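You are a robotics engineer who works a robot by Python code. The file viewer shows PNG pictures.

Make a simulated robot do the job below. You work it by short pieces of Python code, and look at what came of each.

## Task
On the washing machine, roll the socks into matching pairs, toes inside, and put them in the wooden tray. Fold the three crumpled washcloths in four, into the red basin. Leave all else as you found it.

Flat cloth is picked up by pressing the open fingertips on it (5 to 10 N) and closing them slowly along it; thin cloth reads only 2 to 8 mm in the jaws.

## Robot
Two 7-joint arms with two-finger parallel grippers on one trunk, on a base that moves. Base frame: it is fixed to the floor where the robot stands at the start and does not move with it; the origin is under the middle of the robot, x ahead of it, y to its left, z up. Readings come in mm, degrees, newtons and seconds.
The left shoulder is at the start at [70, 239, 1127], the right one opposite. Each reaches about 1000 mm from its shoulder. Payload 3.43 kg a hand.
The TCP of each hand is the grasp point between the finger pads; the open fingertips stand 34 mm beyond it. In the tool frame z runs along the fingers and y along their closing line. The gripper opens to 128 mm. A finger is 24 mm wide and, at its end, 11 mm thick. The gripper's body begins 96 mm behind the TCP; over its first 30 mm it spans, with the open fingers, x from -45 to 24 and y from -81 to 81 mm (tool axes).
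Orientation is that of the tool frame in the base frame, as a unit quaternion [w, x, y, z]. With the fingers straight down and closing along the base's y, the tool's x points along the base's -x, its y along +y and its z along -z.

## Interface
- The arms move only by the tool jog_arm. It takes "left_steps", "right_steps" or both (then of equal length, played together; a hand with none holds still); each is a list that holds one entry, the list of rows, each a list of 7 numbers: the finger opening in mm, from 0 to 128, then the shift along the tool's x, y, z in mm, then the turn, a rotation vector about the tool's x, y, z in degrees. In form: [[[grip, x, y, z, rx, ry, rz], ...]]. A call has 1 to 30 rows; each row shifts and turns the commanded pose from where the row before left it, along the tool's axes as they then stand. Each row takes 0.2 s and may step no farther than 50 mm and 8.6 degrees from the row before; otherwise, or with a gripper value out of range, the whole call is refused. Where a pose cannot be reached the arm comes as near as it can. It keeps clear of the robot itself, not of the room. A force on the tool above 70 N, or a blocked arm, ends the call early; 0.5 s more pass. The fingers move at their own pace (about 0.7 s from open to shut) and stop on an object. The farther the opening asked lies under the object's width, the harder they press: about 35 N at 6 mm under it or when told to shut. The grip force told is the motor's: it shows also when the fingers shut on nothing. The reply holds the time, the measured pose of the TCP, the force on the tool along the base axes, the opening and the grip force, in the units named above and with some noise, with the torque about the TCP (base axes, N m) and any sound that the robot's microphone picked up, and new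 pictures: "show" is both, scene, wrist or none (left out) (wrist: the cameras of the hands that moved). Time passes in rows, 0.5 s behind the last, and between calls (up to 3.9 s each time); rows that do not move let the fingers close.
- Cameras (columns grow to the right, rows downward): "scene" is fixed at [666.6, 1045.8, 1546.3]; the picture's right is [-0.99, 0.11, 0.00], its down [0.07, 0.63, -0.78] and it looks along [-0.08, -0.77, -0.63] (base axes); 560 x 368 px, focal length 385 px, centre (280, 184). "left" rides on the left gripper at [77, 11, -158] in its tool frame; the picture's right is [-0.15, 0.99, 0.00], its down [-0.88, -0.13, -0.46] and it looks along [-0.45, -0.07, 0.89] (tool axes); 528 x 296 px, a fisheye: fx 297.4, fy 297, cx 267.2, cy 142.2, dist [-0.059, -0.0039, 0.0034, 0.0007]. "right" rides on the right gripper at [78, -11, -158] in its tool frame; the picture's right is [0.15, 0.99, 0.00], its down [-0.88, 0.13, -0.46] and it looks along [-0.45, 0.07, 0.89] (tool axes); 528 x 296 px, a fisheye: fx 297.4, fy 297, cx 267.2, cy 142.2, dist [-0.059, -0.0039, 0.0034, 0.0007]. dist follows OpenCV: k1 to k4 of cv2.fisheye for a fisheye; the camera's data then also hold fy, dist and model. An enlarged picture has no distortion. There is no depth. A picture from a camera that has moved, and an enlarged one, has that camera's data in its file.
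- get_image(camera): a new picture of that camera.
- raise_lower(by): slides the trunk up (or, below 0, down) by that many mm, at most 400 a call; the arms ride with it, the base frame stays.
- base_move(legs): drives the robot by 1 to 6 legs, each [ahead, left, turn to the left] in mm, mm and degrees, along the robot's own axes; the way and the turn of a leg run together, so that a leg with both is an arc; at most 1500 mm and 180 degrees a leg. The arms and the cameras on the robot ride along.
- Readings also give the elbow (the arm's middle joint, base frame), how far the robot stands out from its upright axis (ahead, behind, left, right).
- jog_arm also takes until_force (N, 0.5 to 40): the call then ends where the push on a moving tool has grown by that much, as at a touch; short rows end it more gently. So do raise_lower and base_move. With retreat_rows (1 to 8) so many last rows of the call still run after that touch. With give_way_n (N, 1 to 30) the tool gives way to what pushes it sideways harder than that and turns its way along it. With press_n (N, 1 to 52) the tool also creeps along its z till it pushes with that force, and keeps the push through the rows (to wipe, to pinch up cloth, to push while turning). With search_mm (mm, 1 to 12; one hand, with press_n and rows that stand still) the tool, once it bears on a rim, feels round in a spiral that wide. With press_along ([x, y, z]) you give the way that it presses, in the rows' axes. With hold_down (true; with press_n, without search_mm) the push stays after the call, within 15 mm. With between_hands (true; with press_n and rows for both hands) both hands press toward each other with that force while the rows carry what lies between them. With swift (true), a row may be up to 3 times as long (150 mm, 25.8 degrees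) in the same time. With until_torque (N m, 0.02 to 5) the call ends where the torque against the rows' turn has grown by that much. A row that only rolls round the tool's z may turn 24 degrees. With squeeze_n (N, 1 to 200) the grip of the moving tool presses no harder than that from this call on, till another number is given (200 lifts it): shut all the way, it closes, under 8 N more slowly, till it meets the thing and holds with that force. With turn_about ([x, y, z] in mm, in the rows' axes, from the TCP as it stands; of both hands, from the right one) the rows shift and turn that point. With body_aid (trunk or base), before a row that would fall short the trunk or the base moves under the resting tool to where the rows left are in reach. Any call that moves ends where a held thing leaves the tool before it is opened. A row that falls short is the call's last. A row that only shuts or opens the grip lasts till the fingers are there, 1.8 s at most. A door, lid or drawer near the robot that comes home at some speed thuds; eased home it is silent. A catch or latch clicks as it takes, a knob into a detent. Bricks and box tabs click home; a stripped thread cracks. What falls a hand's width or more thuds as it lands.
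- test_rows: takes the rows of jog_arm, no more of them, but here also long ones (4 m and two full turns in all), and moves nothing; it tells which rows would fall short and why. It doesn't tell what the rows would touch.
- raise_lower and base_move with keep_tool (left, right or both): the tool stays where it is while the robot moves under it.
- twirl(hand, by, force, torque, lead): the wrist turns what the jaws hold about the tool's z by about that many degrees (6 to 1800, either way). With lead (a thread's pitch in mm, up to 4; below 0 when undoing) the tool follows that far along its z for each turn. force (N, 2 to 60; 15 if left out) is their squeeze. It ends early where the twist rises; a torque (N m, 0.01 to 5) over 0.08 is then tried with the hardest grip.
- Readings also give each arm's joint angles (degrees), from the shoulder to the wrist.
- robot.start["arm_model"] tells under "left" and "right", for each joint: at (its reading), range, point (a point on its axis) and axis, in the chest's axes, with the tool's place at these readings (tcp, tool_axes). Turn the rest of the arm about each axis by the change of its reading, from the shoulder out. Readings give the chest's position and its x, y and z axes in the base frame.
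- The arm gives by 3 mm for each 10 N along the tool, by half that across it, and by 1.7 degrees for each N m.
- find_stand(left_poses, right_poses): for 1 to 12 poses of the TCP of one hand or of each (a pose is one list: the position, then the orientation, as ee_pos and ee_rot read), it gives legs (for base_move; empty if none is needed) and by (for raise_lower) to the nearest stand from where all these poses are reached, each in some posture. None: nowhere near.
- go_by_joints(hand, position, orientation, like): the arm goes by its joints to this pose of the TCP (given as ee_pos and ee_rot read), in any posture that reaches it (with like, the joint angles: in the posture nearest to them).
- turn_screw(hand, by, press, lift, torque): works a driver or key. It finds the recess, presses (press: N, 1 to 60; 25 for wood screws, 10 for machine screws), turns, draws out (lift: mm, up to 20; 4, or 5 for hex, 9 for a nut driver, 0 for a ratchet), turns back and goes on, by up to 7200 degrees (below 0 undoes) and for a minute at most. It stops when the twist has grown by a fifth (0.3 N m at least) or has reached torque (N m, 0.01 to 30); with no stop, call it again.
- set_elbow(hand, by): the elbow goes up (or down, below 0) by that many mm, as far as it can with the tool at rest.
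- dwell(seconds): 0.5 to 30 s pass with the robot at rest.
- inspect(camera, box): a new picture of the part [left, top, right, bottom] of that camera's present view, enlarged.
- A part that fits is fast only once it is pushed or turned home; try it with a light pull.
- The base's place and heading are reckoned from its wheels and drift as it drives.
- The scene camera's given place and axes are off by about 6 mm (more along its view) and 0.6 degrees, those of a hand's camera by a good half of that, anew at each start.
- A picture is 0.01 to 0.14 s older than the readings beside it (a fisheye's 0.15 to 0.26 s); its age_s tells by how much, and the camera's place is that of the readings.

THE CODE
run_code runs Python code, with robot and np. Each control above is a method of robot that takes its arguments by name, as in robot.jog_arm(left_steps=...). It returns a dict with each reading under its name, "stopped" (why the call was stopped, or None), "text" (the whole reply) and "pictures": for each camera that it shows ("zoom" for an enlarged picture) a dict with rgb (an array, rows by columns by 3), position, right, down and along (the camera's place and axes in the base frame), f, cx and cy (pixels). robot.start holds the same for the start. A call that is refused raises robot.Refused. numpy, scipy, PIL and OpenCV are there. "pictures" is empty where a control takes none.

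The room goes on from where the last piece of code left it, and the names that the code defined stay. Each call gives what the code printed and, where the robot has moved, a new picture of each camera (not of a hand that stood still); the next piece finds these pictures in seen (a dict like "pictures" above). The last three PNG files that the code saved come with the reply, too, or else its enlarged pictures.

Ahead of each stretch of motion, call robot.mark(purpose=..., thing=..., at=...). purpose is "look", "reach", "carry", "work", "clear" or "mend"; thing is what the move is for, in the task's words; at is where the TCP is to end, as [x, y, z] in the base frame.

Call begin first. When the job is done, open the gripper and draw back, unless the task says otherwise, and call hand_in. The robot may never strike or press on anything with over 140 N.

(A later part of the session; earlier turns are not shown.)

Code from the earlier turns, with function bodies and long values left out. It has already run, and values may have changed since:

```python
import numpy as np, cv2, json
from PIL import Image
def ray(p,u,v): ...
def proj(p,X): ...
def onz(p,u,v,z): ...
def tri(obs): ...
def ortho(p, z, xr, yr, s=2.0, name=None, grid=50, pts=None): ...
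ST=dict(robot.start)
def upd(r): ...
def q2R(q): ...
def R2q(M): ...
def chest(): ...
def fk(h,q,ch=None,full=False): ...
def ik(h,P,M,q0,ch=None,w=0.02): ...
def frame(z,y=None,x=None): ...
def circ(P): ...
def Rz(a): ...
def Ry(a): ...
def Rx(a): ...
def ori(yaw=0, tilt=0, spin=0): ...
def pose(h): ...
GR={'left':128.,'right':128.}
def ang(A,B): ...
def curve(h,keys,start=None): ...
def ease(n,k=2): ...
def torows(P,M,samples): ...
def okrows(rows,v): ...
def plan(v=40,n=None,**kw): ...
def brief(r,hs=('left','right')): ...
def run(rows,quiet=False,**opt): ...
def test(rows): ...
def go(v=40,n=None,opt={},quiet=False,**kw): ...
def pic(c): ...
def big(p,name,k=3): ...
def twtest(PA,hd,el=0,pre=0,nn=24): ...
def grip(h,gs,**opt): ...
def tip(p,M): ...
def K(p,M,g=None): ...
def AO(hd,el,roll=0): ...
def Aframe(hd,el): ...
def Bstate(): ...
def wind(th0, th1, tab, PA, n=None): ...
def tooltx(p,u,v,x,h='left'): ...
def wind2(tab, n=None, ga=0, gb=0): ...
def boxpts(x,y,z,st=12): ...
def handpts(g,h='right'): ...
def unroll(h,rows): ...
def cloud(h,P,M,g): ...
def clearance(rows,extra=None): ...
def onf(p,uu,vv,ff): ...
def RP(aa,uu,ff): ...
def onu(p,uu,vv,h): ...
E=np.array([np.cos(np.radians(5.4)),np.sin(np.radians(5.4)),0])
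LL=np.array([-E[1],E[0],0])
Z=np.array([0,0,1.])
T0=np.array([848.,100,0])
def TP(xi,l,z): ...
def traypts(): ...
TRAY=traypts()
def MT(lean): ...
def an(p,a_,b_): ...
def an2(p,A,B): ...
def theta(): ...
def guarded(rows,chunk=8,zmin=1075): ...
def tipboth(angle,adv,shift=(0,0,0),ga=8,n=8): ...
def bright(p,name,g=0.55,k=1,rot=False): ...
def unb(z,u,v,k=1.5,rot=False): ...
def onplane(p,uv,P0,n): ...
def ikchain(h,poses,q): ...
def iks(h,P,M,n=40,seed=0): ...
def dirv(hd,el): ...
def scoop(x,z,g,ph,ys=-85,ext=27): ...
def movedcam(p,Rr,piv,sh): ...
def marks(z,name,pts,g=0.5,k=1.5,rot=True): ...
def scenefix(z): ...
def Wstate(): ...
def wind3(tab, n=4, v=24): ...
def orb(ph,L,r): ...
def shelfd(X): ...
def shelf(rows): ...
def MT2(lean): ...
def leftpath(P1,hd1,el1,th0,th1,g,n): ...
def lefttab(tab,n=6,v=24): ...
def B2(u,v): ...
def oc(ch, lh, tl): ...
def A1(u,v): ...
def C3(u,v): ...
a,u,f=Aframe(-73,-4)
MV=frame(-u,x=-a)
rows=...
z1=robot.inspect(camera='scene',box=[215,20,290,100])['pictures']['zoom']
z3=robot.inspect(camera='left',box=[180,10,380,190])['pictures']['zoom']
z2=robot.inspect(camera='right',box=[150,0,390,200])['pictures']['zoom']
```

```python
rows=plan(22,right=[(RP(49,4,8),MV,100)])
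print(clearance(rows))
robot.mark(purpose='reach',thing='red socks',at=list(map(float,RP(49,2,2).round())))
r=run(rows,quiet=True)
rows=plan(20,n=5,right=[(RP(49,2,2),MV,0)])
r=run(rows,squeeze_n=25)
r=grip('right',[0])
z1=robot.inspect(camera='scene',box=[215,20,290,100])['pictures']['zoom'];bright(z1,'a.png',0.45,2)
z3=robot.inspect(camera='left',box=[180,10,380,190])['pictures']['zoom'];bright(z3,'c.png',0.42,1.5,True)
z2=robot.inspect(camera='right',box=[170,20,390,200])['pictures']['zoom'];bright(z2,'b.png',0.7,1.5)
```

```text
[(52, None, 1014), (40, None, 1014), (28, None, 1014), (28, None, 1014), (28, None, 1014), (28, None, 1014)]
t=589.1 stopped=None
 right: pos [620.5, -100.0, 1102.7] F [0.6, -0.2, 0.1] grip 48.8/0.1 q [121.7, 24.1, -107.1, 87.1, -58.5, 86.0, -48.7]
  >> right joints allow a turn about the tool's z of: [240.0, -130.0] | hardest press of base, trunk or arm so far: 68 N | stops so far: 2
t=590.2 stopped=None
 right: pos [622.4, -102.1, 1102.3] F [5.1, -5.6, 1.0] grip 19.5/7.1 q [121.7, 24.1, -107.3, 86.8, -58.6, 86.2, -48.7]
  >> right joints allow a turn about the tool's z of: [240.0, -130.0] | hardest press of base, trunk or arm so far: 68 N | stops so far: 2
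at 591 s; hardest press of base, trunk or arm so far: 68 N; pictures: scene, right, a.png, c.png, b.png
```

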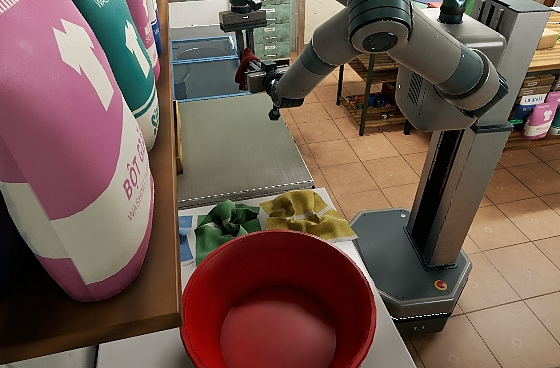

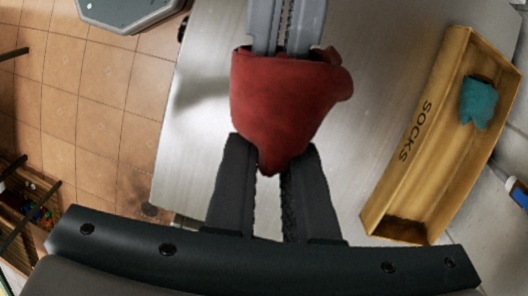

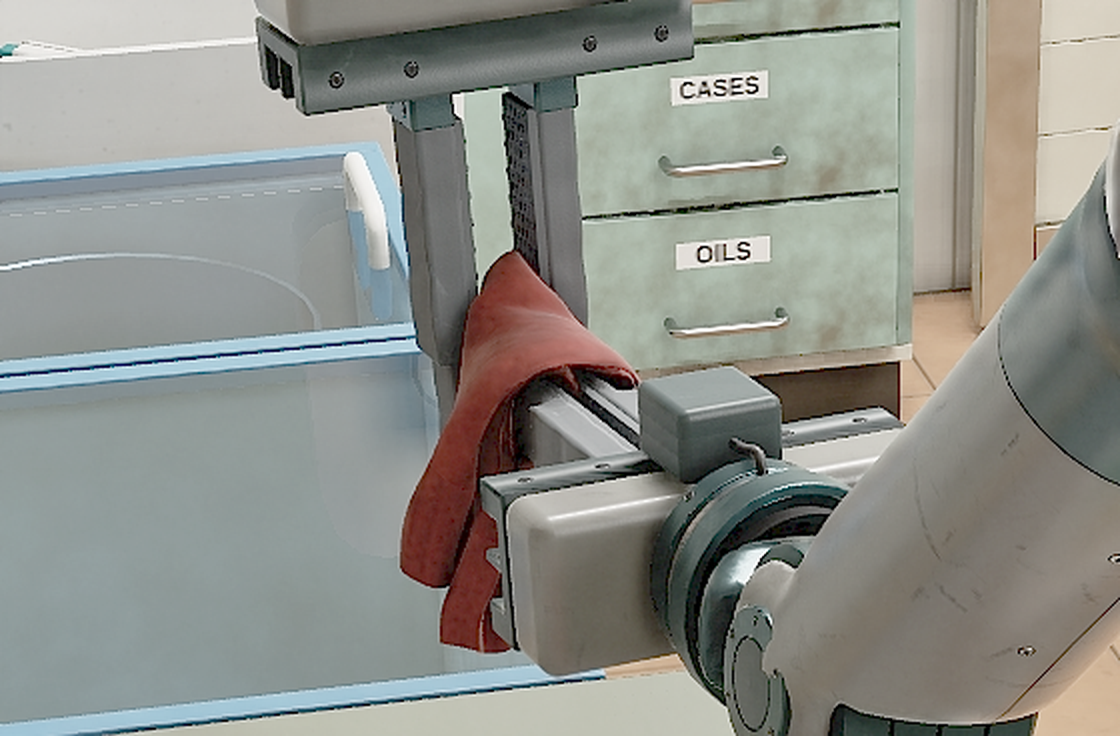

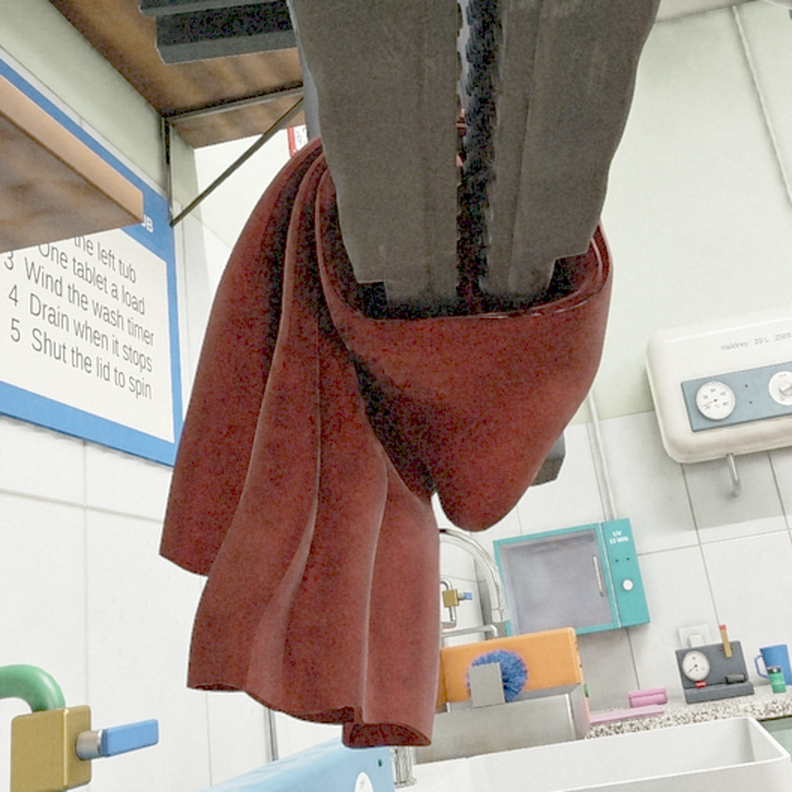

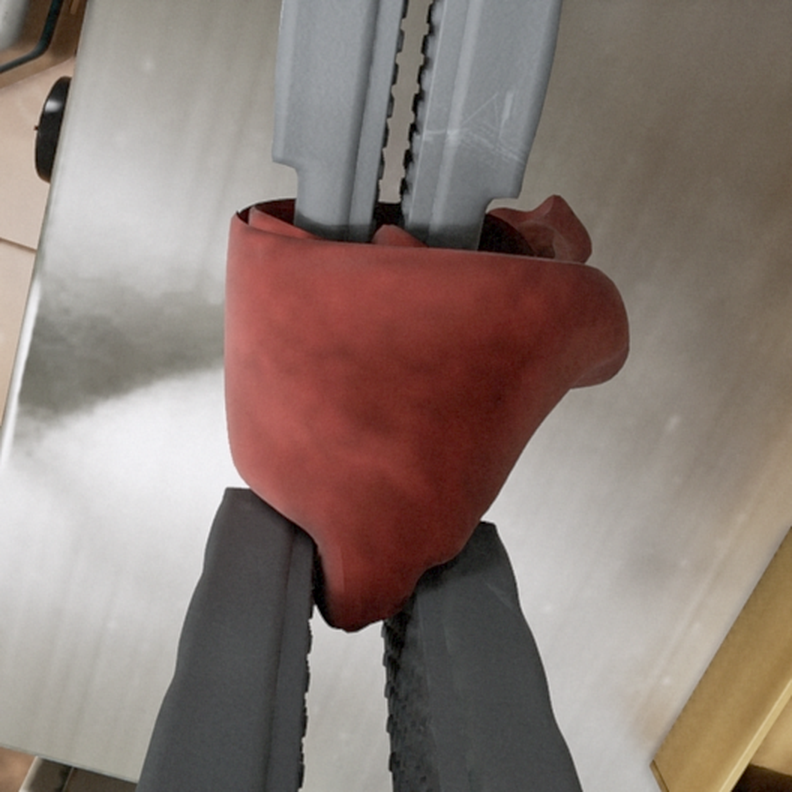

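```python
robot.mark(purpose='clear',thing='red socks',at=list(map(float,RP(-95,0,0).round())))
rows={'left':[[7,0,0,-1,0,0,0],[7,0,0,-2,0,0,0],[7,0,0,-4,0,0,0],[7,0,0,-7,0,0,0],[7,0,0,-10,0,0,0],[7,0,0,-12,0,0,0],[7,0,0,-15,0,0,0],[7,0,0,-18,0,0,0],[7,0,0,-18,0,0,0],[7,0,0,-8,0,0,0]]}
r=run(rows);brief(r,['right'])
z1=robot.inspect(camera='scene',box=[215,20,290,100])['pictures']['zoom'];bright(z1,'a.png',0.45,2)
z3=robot.inspect(camera='left',box=[210,50,350,190])['pictures']['zoom'];bright(z3,'c.png',0.42,1.5,True)
z2=robot.inspect(camera='right',box=[170,20,390,200])['pictures']['zoom'];bright(z2,'b.png',0.7,1.5)
```

```text
t=594.3 stopped=None
 left: pos [576.1, 36.1, 1110.4] F [2.0, -9.5, -0.7] grip 7.6/0.0 q [124.7, 43.2, -137.0, 122.5, -93.9, -27.2, -167.3]
  >> left joints allow a turn about the tool's z of: [60.0, -340.0] | hardest press of base, trunk or arm so far: 68 N | stops so far: 2
t=594.3 stopped=None
 right: pos [619.9, -99.2, 1102.5] F [0.3, -0.2, 0.3] grip 11.2/19.6 q [121.7, 24.1, -107.0, 87.1, -58.5, 86.1, -48.8]
  >> left joints allow a turn about the tool's z of: [60.0, -340.0] | hardest press of base, trunk or arm so far: 68 N | stops so far: 2
at 595 s; hardest press of base, trunk or arm so far: 68 N; pictures: scene, right, left, a.png, c.png, b.png
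```

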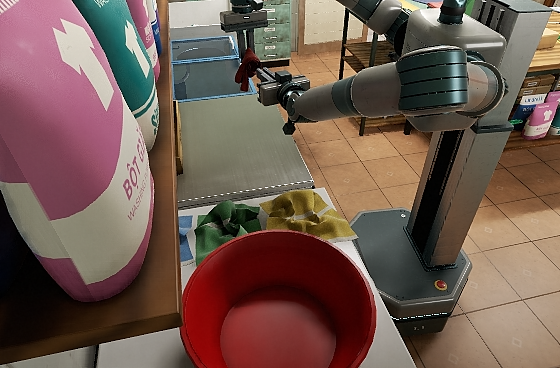

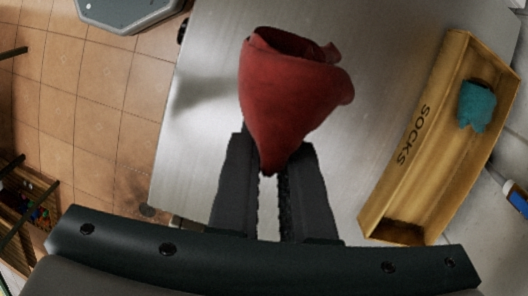

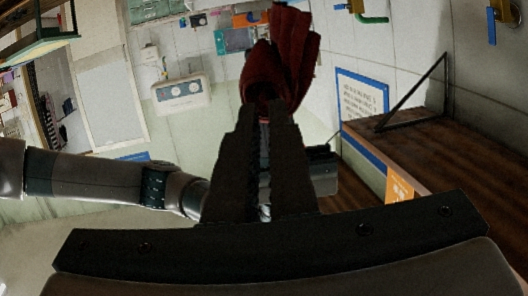

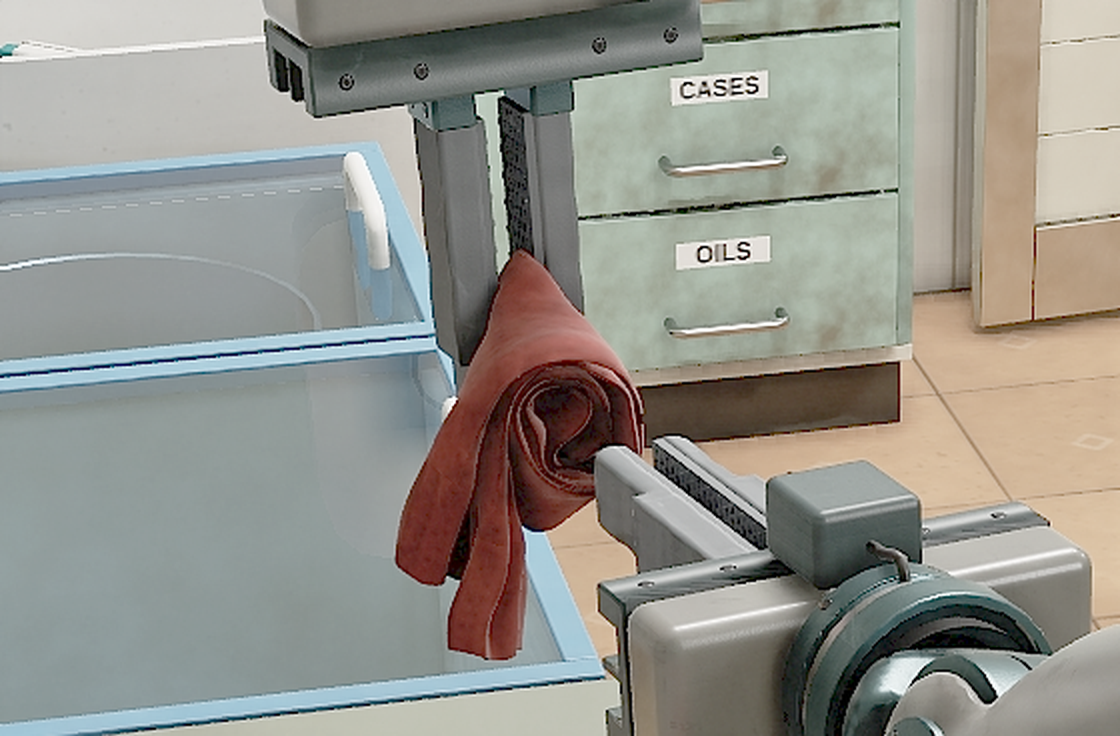

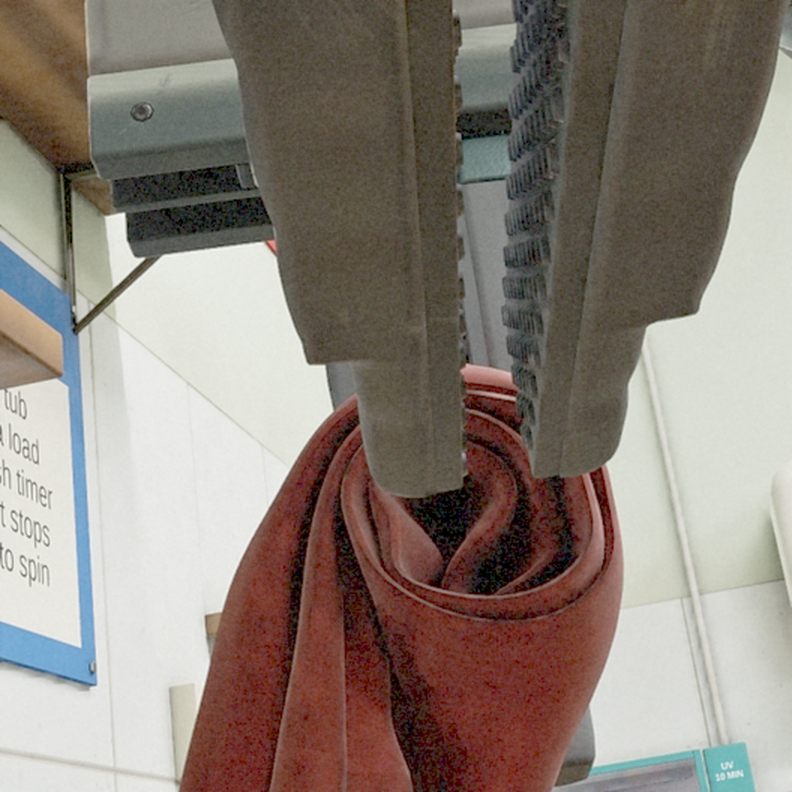

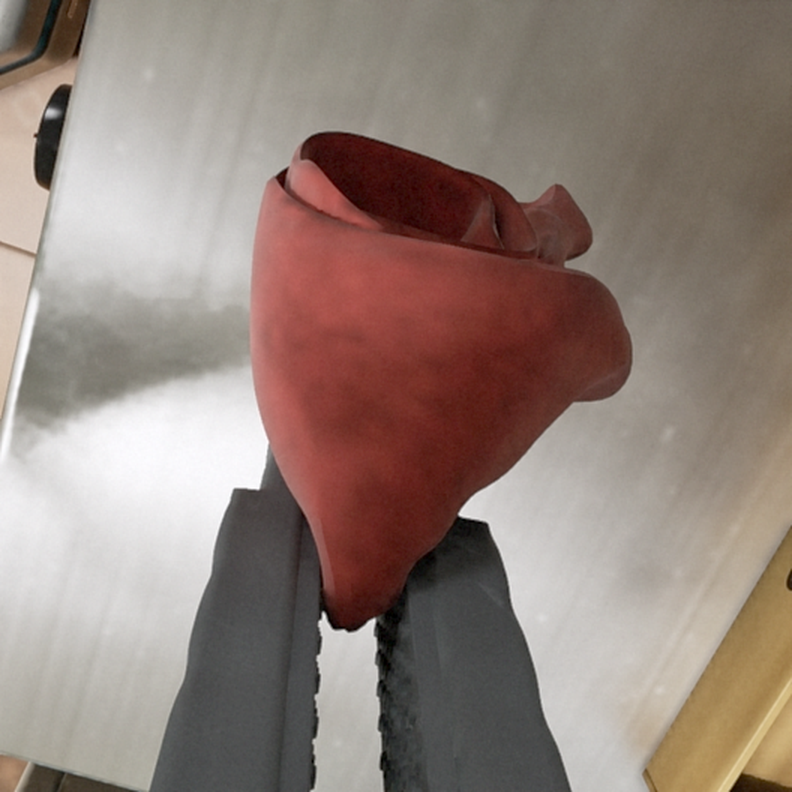

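```python
def MT3(lean): return frame(np.sin(np.radians(lean))*E-np.cos(np.radians(lean))*Z,x=LL)
l=238
keys=[(TP(-150,l-12,1040),MT3(12),0),(TP(-62,l,972),MT3(23),0),(TP(5,l,960),MT3(28),0),(TP(33,l,941),MT3(32),0),(TP(52,l,916),MT3(37),0),(TP(74,l,902),MT3(43),0),(TP(94,l,896),MT3(45),0)]
rowsA=plan(30,right=keys[:2])
print(shelf(rowsA),clearance(rowsA,TRAY))
allr=plan(16,right=keys);print(len(allr['right']),shelf(allr),[c[1] for c in clearance(allr,TRAY)]);test({'right':plan(30,right=keys)['right']})
```

```text
{'right': [137, 129, 120, 112, 103, 101, 100, 100, 101]} [(104, 264, 1020), (110, 244, 1020), (97, 212, 1020), (87, 180, 1017), (86, 148, 998), (95, 114, 979), (105, 80, 958), (110, 57, 943), (114, 45, 936)]
27 {'right': [138, 135, 129, 124, 120, 115, 112, 107, 104, 103, 105, 105, 104, 103, 101, 96, 89, 81, 74, 76, 83, 99, 117, 133, 146, 149, 151]} [269, 259, 244, 228, 212, 197, 181, 165, 148, 131, 113, 95, 78, 61, 46, 33, 24, 15, 14, 24, 26, 22, 21, 22, 26, 20, 15]
every row is in reach
at 595 s; hardest press of base, trunk or arm so far: 68 N; pictures: scene
```

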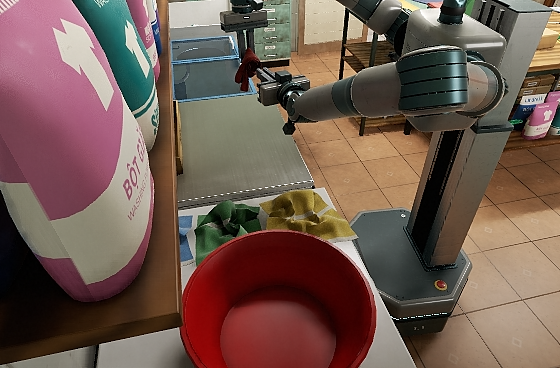

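```python
robot.mark(purpose='carry',thing='red socks',at=list(map(float,TP(94,l,896).round())))
rows=plan(20,right=keys[:4])
r=run(rows)
z2=robot.inspect(camera='right',box=[130,0,400,200])['pictures']['zoom'];bright(z2,'b.png',0.6,1.6)
z3=robot.inspect(camera='left',box=[330,0,528,130])['pictures']['zoom'];bright(z3,'c.png',0.5,1.5,True)
```

```text
t=598.6 stopped=None
 right: pos [904.4, -134.7, 941.7] F [-1.0, -0.4, 0.1] grip 10.9/18.8 q [101.2, 13.9, -114.8, 54.1, -88.0, 52.5, -51.4]
  >> right joints allow a turn about the tool's z of: [220.0, -120.0] | hardest press of base, trunk or arm so far: 68 N | stops so far: 2
at 599 s; hardest press of base, trunk or arm so far: 68 N; pictures: scene, right, b.png, c.png
```

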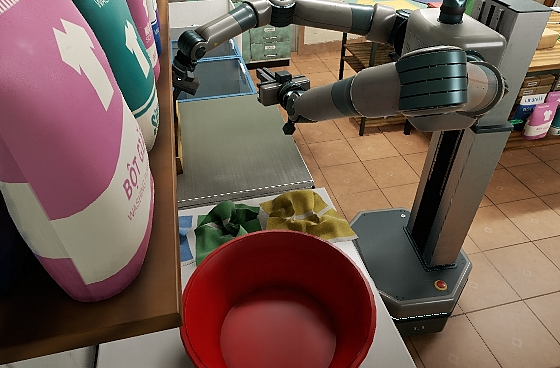

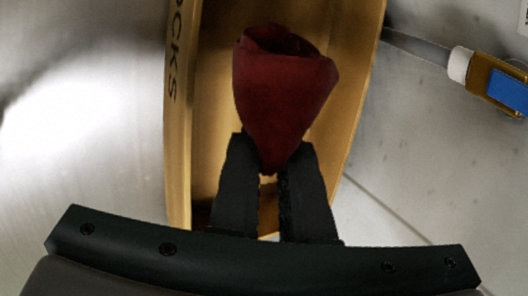

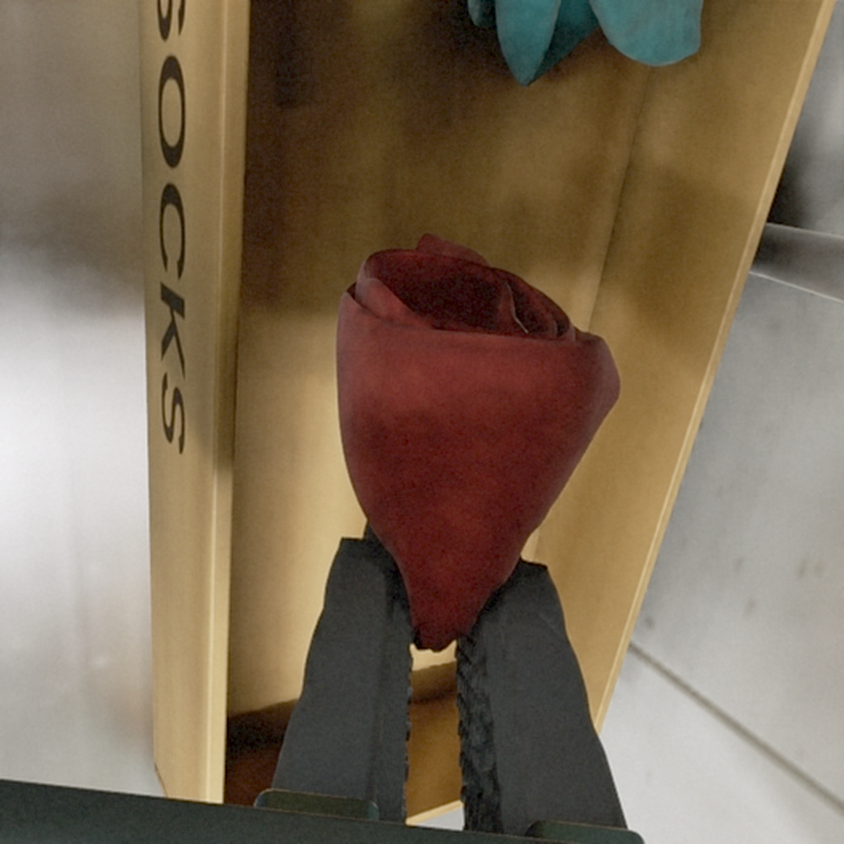

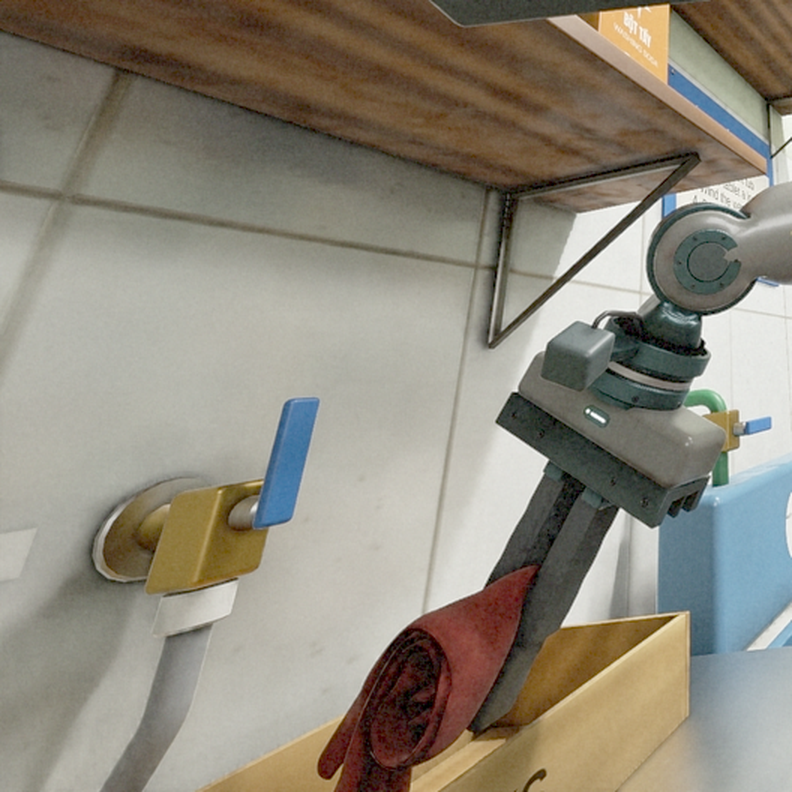

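```python
z3=robot.inspect(camera='left',box=[395,0,465,50])['pictures']['zoom'];bright(z3,'c.png',0.5,1.8,True)
P,M=pose('right')
def toT(X): return np.array([(X-T0)@E,-(X-T0)@LL,X[2]]).round()
pts=[(f'{xi},{zz}',TP(xi,l-45,zz)) for xi in (0,33,66,100) for zz in (880,910,940)]
marks(z3,'c.png',pts,0.5,1.8,True)
print(toT(P))
```

```text
[ 34. 239. 942.]
at 603 s; hardest press of base, trunk or arm so far: 68 N; pictures: c.png
```

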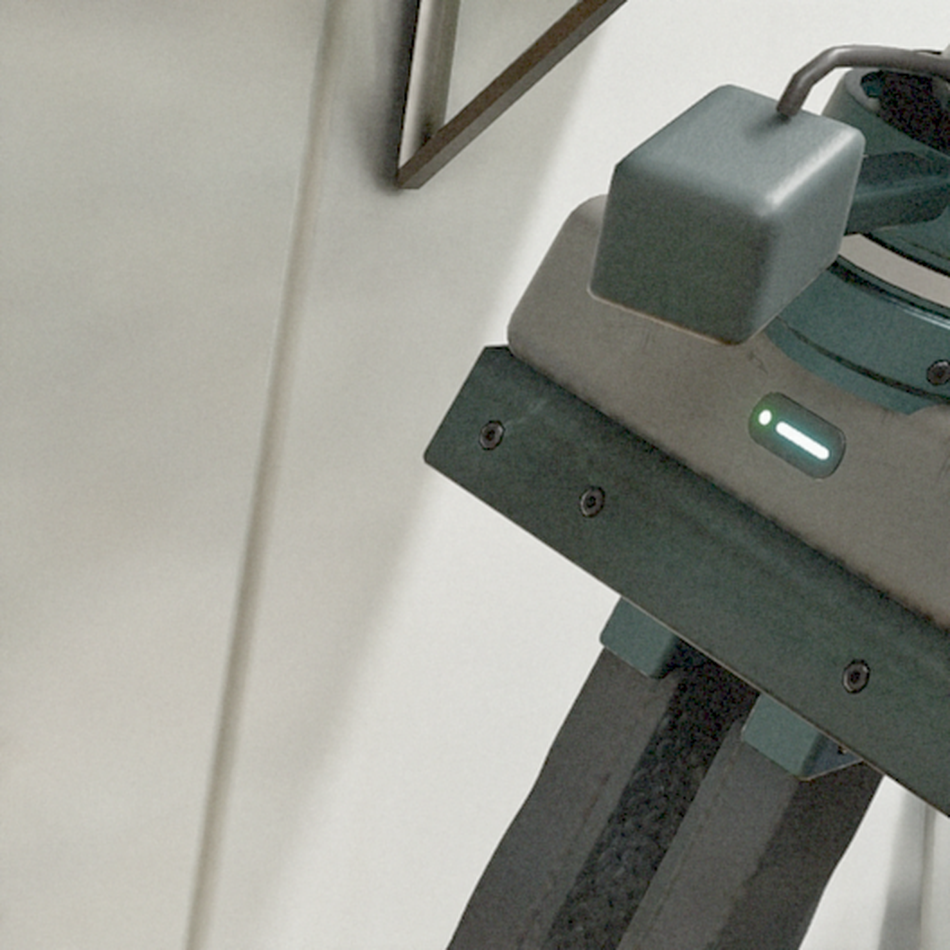

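```python
PL=pic('left');uv=proj(PL,TP(50,l-35,920));print(uv)
u0,v0=map(int,uv)
z3=robot.inspect(camera='left',box=[max(0,u0-35),max(0,v0-30),min(528,u0+35),max(0,v0-30)+60])['pictures']['zoom']
marks(z3,'c.png',pts,0.5,1.8,True)
```

```text
[438.08108101 -58.31612633]
at 603 s; hardest press of base, trunk or arm so far: 68 N; pictures: c.png
```

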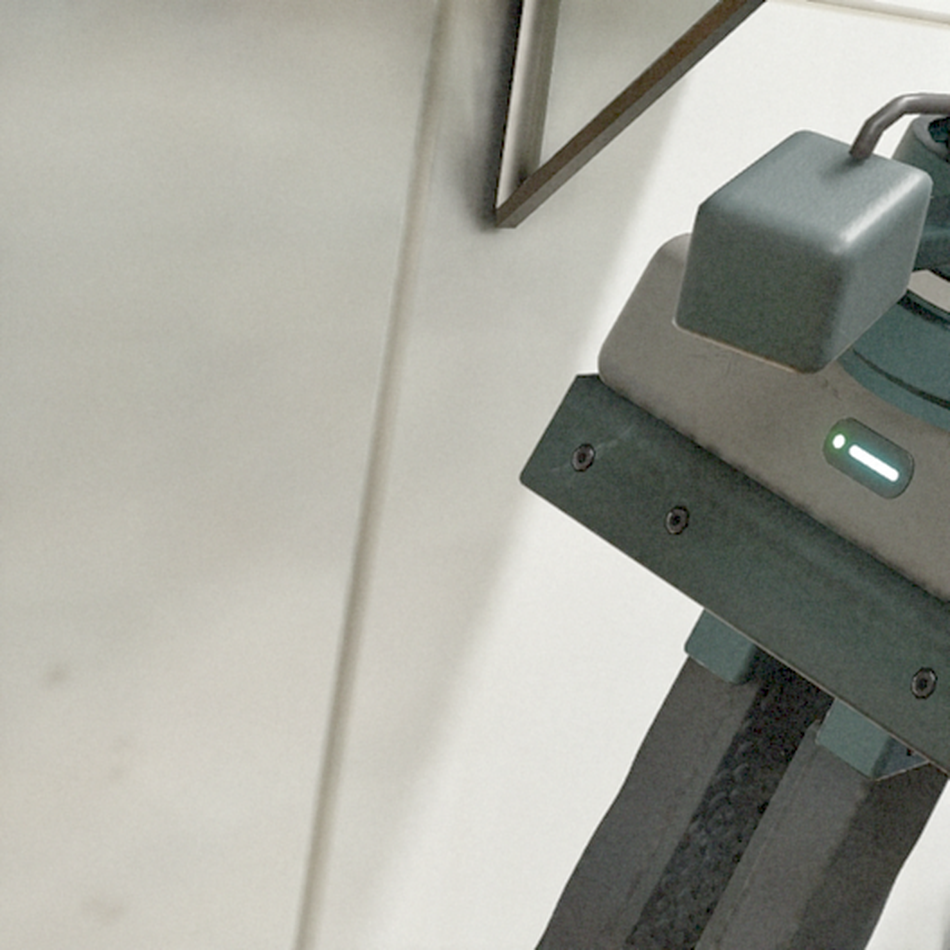

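```python
z3=robot.inspect(camera='left',box=[320,0,528,40])['pictures']['zoom']
marks(z3,'c.png',pts,0.5,2.4,True)
z2=robot.inspect(camera='right',box=[200,0,370,110])['pictures']['zoom']
marks(z2,'b.png',[(f'{xi},{zz}',TP(xi,l-50,zz)) for xi in (33,66,100) for zz in (880,910,940)],0.5,1.8,False)
```

```text
at 603 s; hardest press of base, trunk or arm so far: 68 N; pictures: c.png, b.png
```

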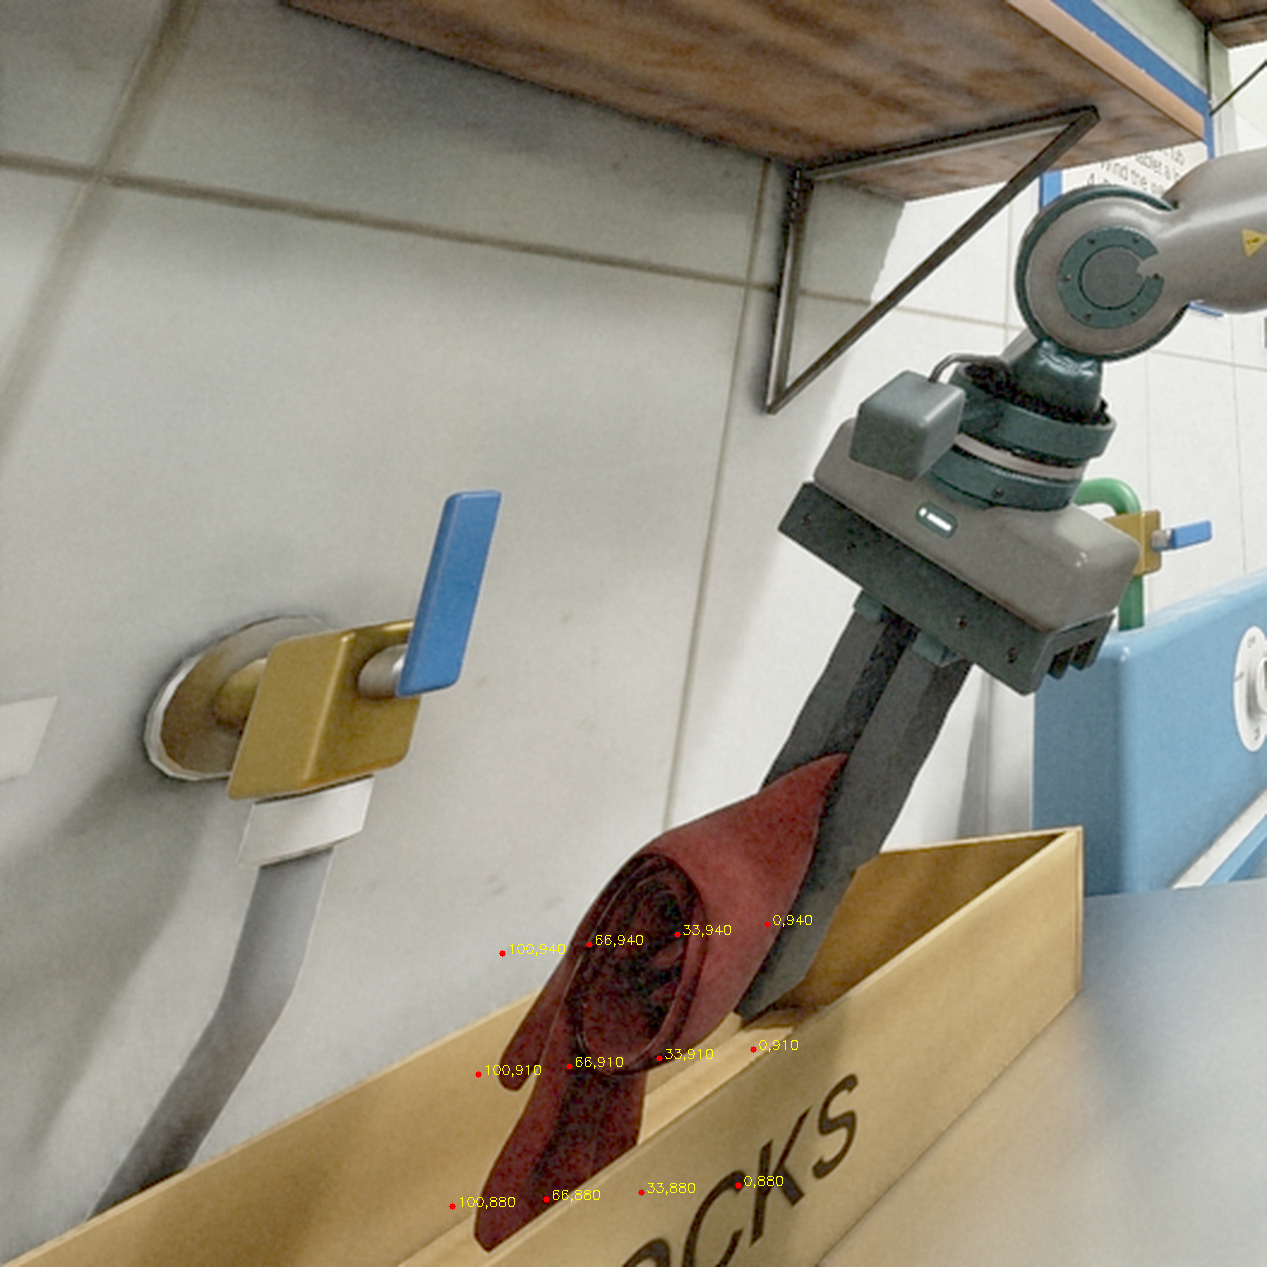

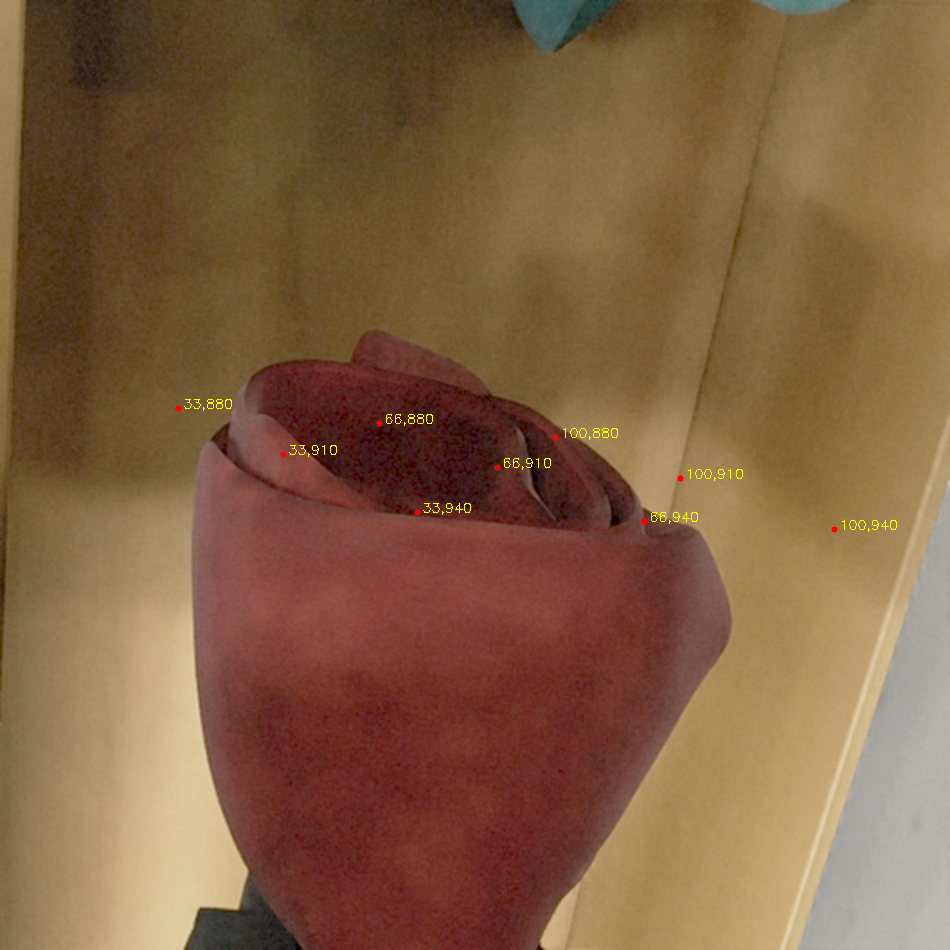

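```python
keys=[(TP(46,l,918),MT3(32),0),(TP(60,l,902),MT3(33),0),(TP(80,l,898),MT3(38),0),(TP(98,l,896),MT3(43),0)]
rows=plan(12,right=keys);print(len(rows['right']),[c[1] for c in clearance(rows,TRAY)],[c[2] for c in clearance(rows,TRAY)]);test(rows)
r=run(rows,until_force=8)
z2=robot.inspect(camera='right',box=[170,0,400,200])['pictures']['zoom'];bright(z2,'b.png',0.5,1.6)
z3=robot.inspect(camera='left',box=[320,0,528,40])['pictures']['zoom'];bright(z3,'c.png',0.5,1.6,True)
```

```text
9 [23, 20, 19, 20, 25, 30, 23, 16, 13] [902, 893, 882, 870, 865, 864, 863, 863, 863]
every row is in reach
t=608.0 stopped=None
 right: pos [967.7, -128.0, 896.0] F [-0.7, 0.3, 0.3] grip 10.6/20.7 q [93.1, 8.6, -115.2, 40.4, -94.1, 38.3, -52.0]
  >> right joints allow a turn about the tool's z of: [220.0, -120.0] | hardest press of base, trunk or arm so far: 68 N | stops so far: 2
at 608 s; hardest press of base, trunk or arm so far: 68 N; pictures: scene, right, b.png, c.png
```

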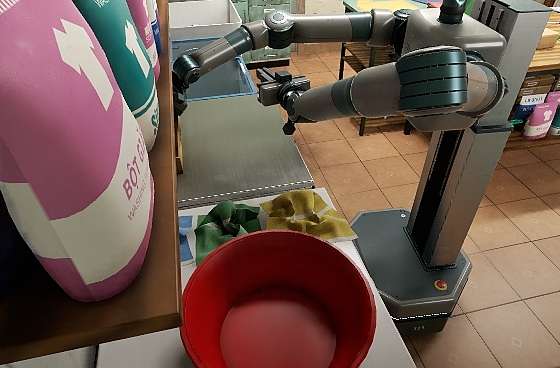

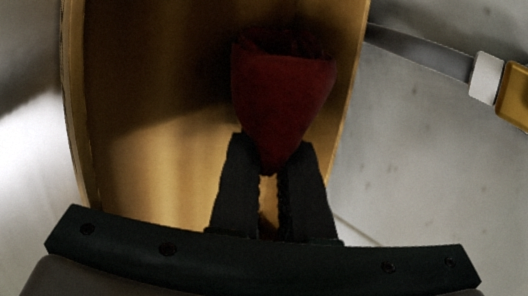

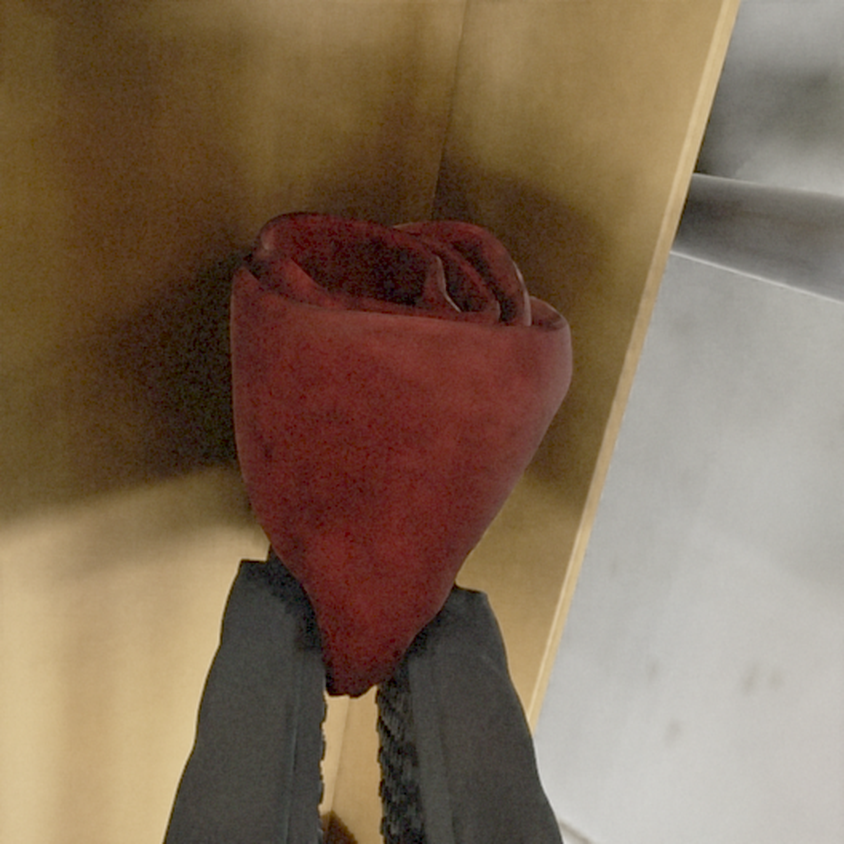

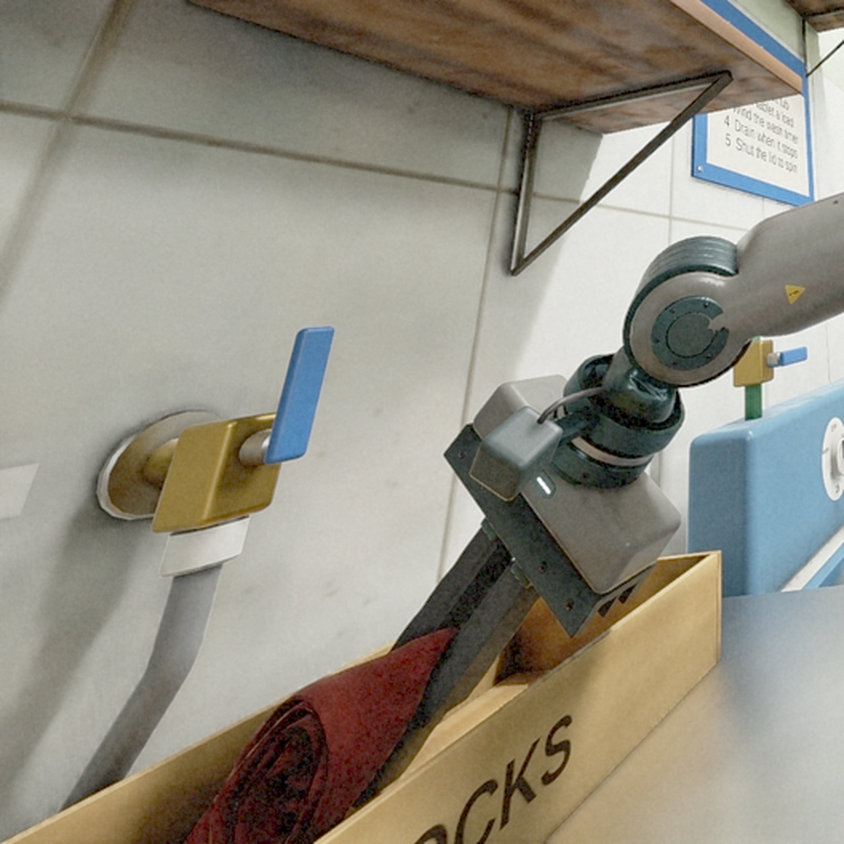

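```python
P,M=pose('right')
yy=M[:,1]*np.sign(M[2,1])
P1=P+8*yy-5*M[:,2]
robot.mark(purpose='clear',thing='red socks',at=list(map(float,TP(-20,l+46,1010).round())))
rows=torows(P,M,[(P+3*yy-2*M[:,2],M,22),(P1,M,34),(P1,M,35),(P1-6*LL,M,35),(P1-18*LL,M,36),(P1-32*LL,M,36),(P1-44*LL-4*M[:,2],M,36),(P1-48*LL-20*M[:,2],M,36),(P1-50*LL-50*M[:,2],M,36),(P1-50*LL-80*M[:,2],M,36),(P1-50*LL-100*M[:,2],M,36)])
rows={'right':rows};print([c[1] for c in clearance(rows,TRAY)],shelf(rows))
r=run(rows)
z2=robot.inspect(camera='right',box=[170,0,400,150])['pictures']['zoom'];bright(z2,'b.png',0.5,1.8)
```

```text
[14, 13, 13, 13, 13, 13, 14, 21, 27, 31, 37] {'right': [138, 132, 132, 132, 133, 133, 131, 124, 117, 114, 110]}
t=610.7 stopped=None
 right: pos [905.5, -184.8, 977.7] F [-0.8, -0.5, 0.8] grip 34.6/0.0 q [106.5, 22.8, -120.1, 68.3, -100.7, 41.5, -37.6]
  >> right joints allow a turn about the tool's z of: [220.0, -130.0] | hardest press of base, trunk or arm so far: 68 N | stops so far: 2
at 611 s; hardest press of base, trunk or arm so far: 68 N; pictures: scene, right, b.png
```

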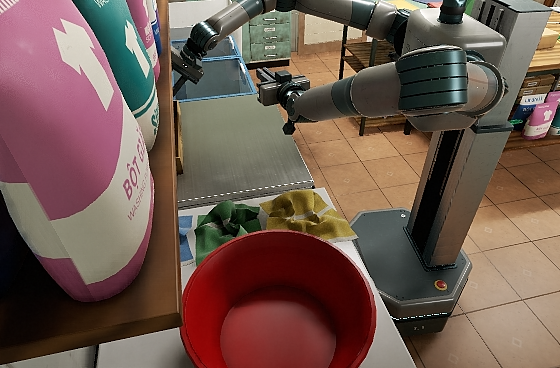

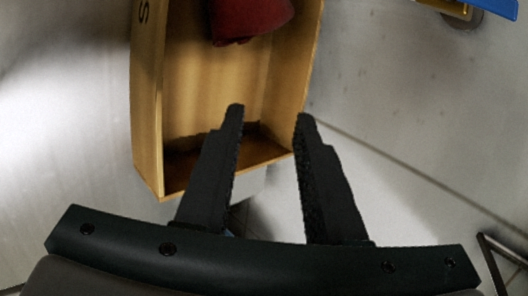

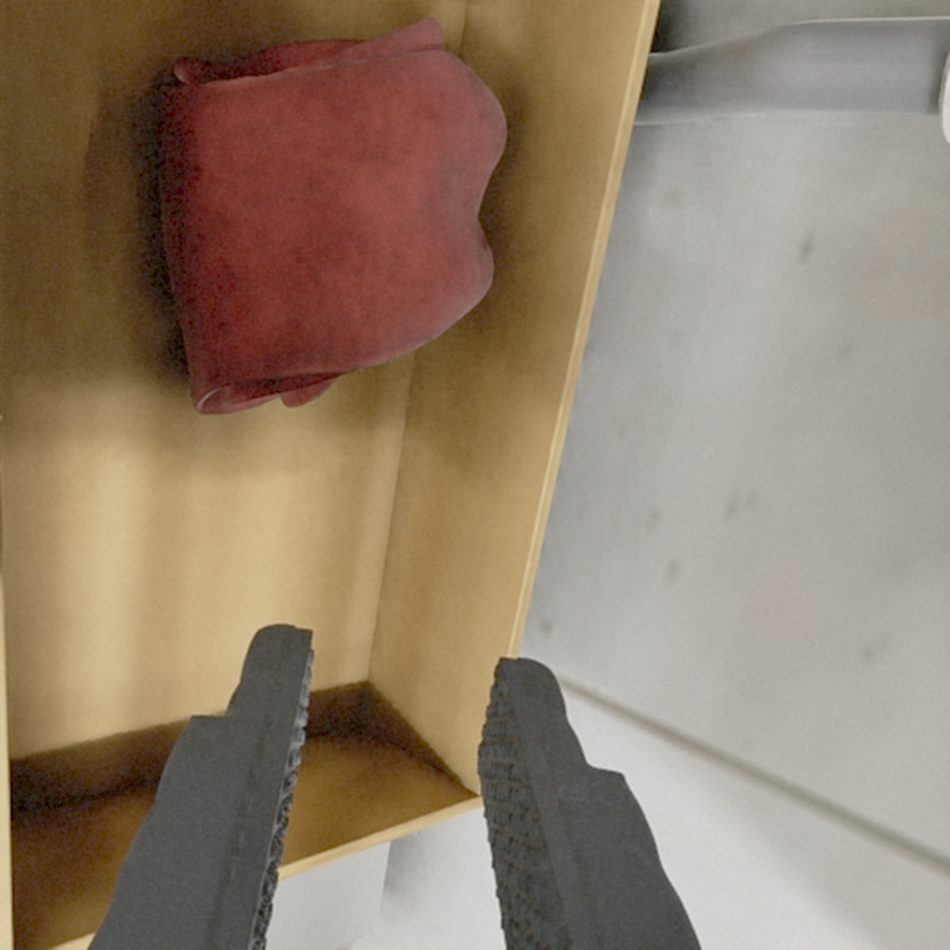

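```python
z2=robot.inspect(camera='right',box=[90,0,440,30])['pictures']['zoom'];bright(z2,'b.png',0.5,1.8)
im=ortho(z2,880,(860,1060),(-200,110),s=3,name=None,grid=20);Image.fromarray((255*(im/255.)**0.55).astype(np.uint8)).save('o.png')
z1=robot.inspect(camera='scene',box=[170,175,370,290])['pictures']['zoom'];bright(z1,'a.png',0.7,2.2)
```

```text
at 611 s; hardest press of base, trunk or arm so far: 68 N; pictures: b.png, o.png, a.png
```

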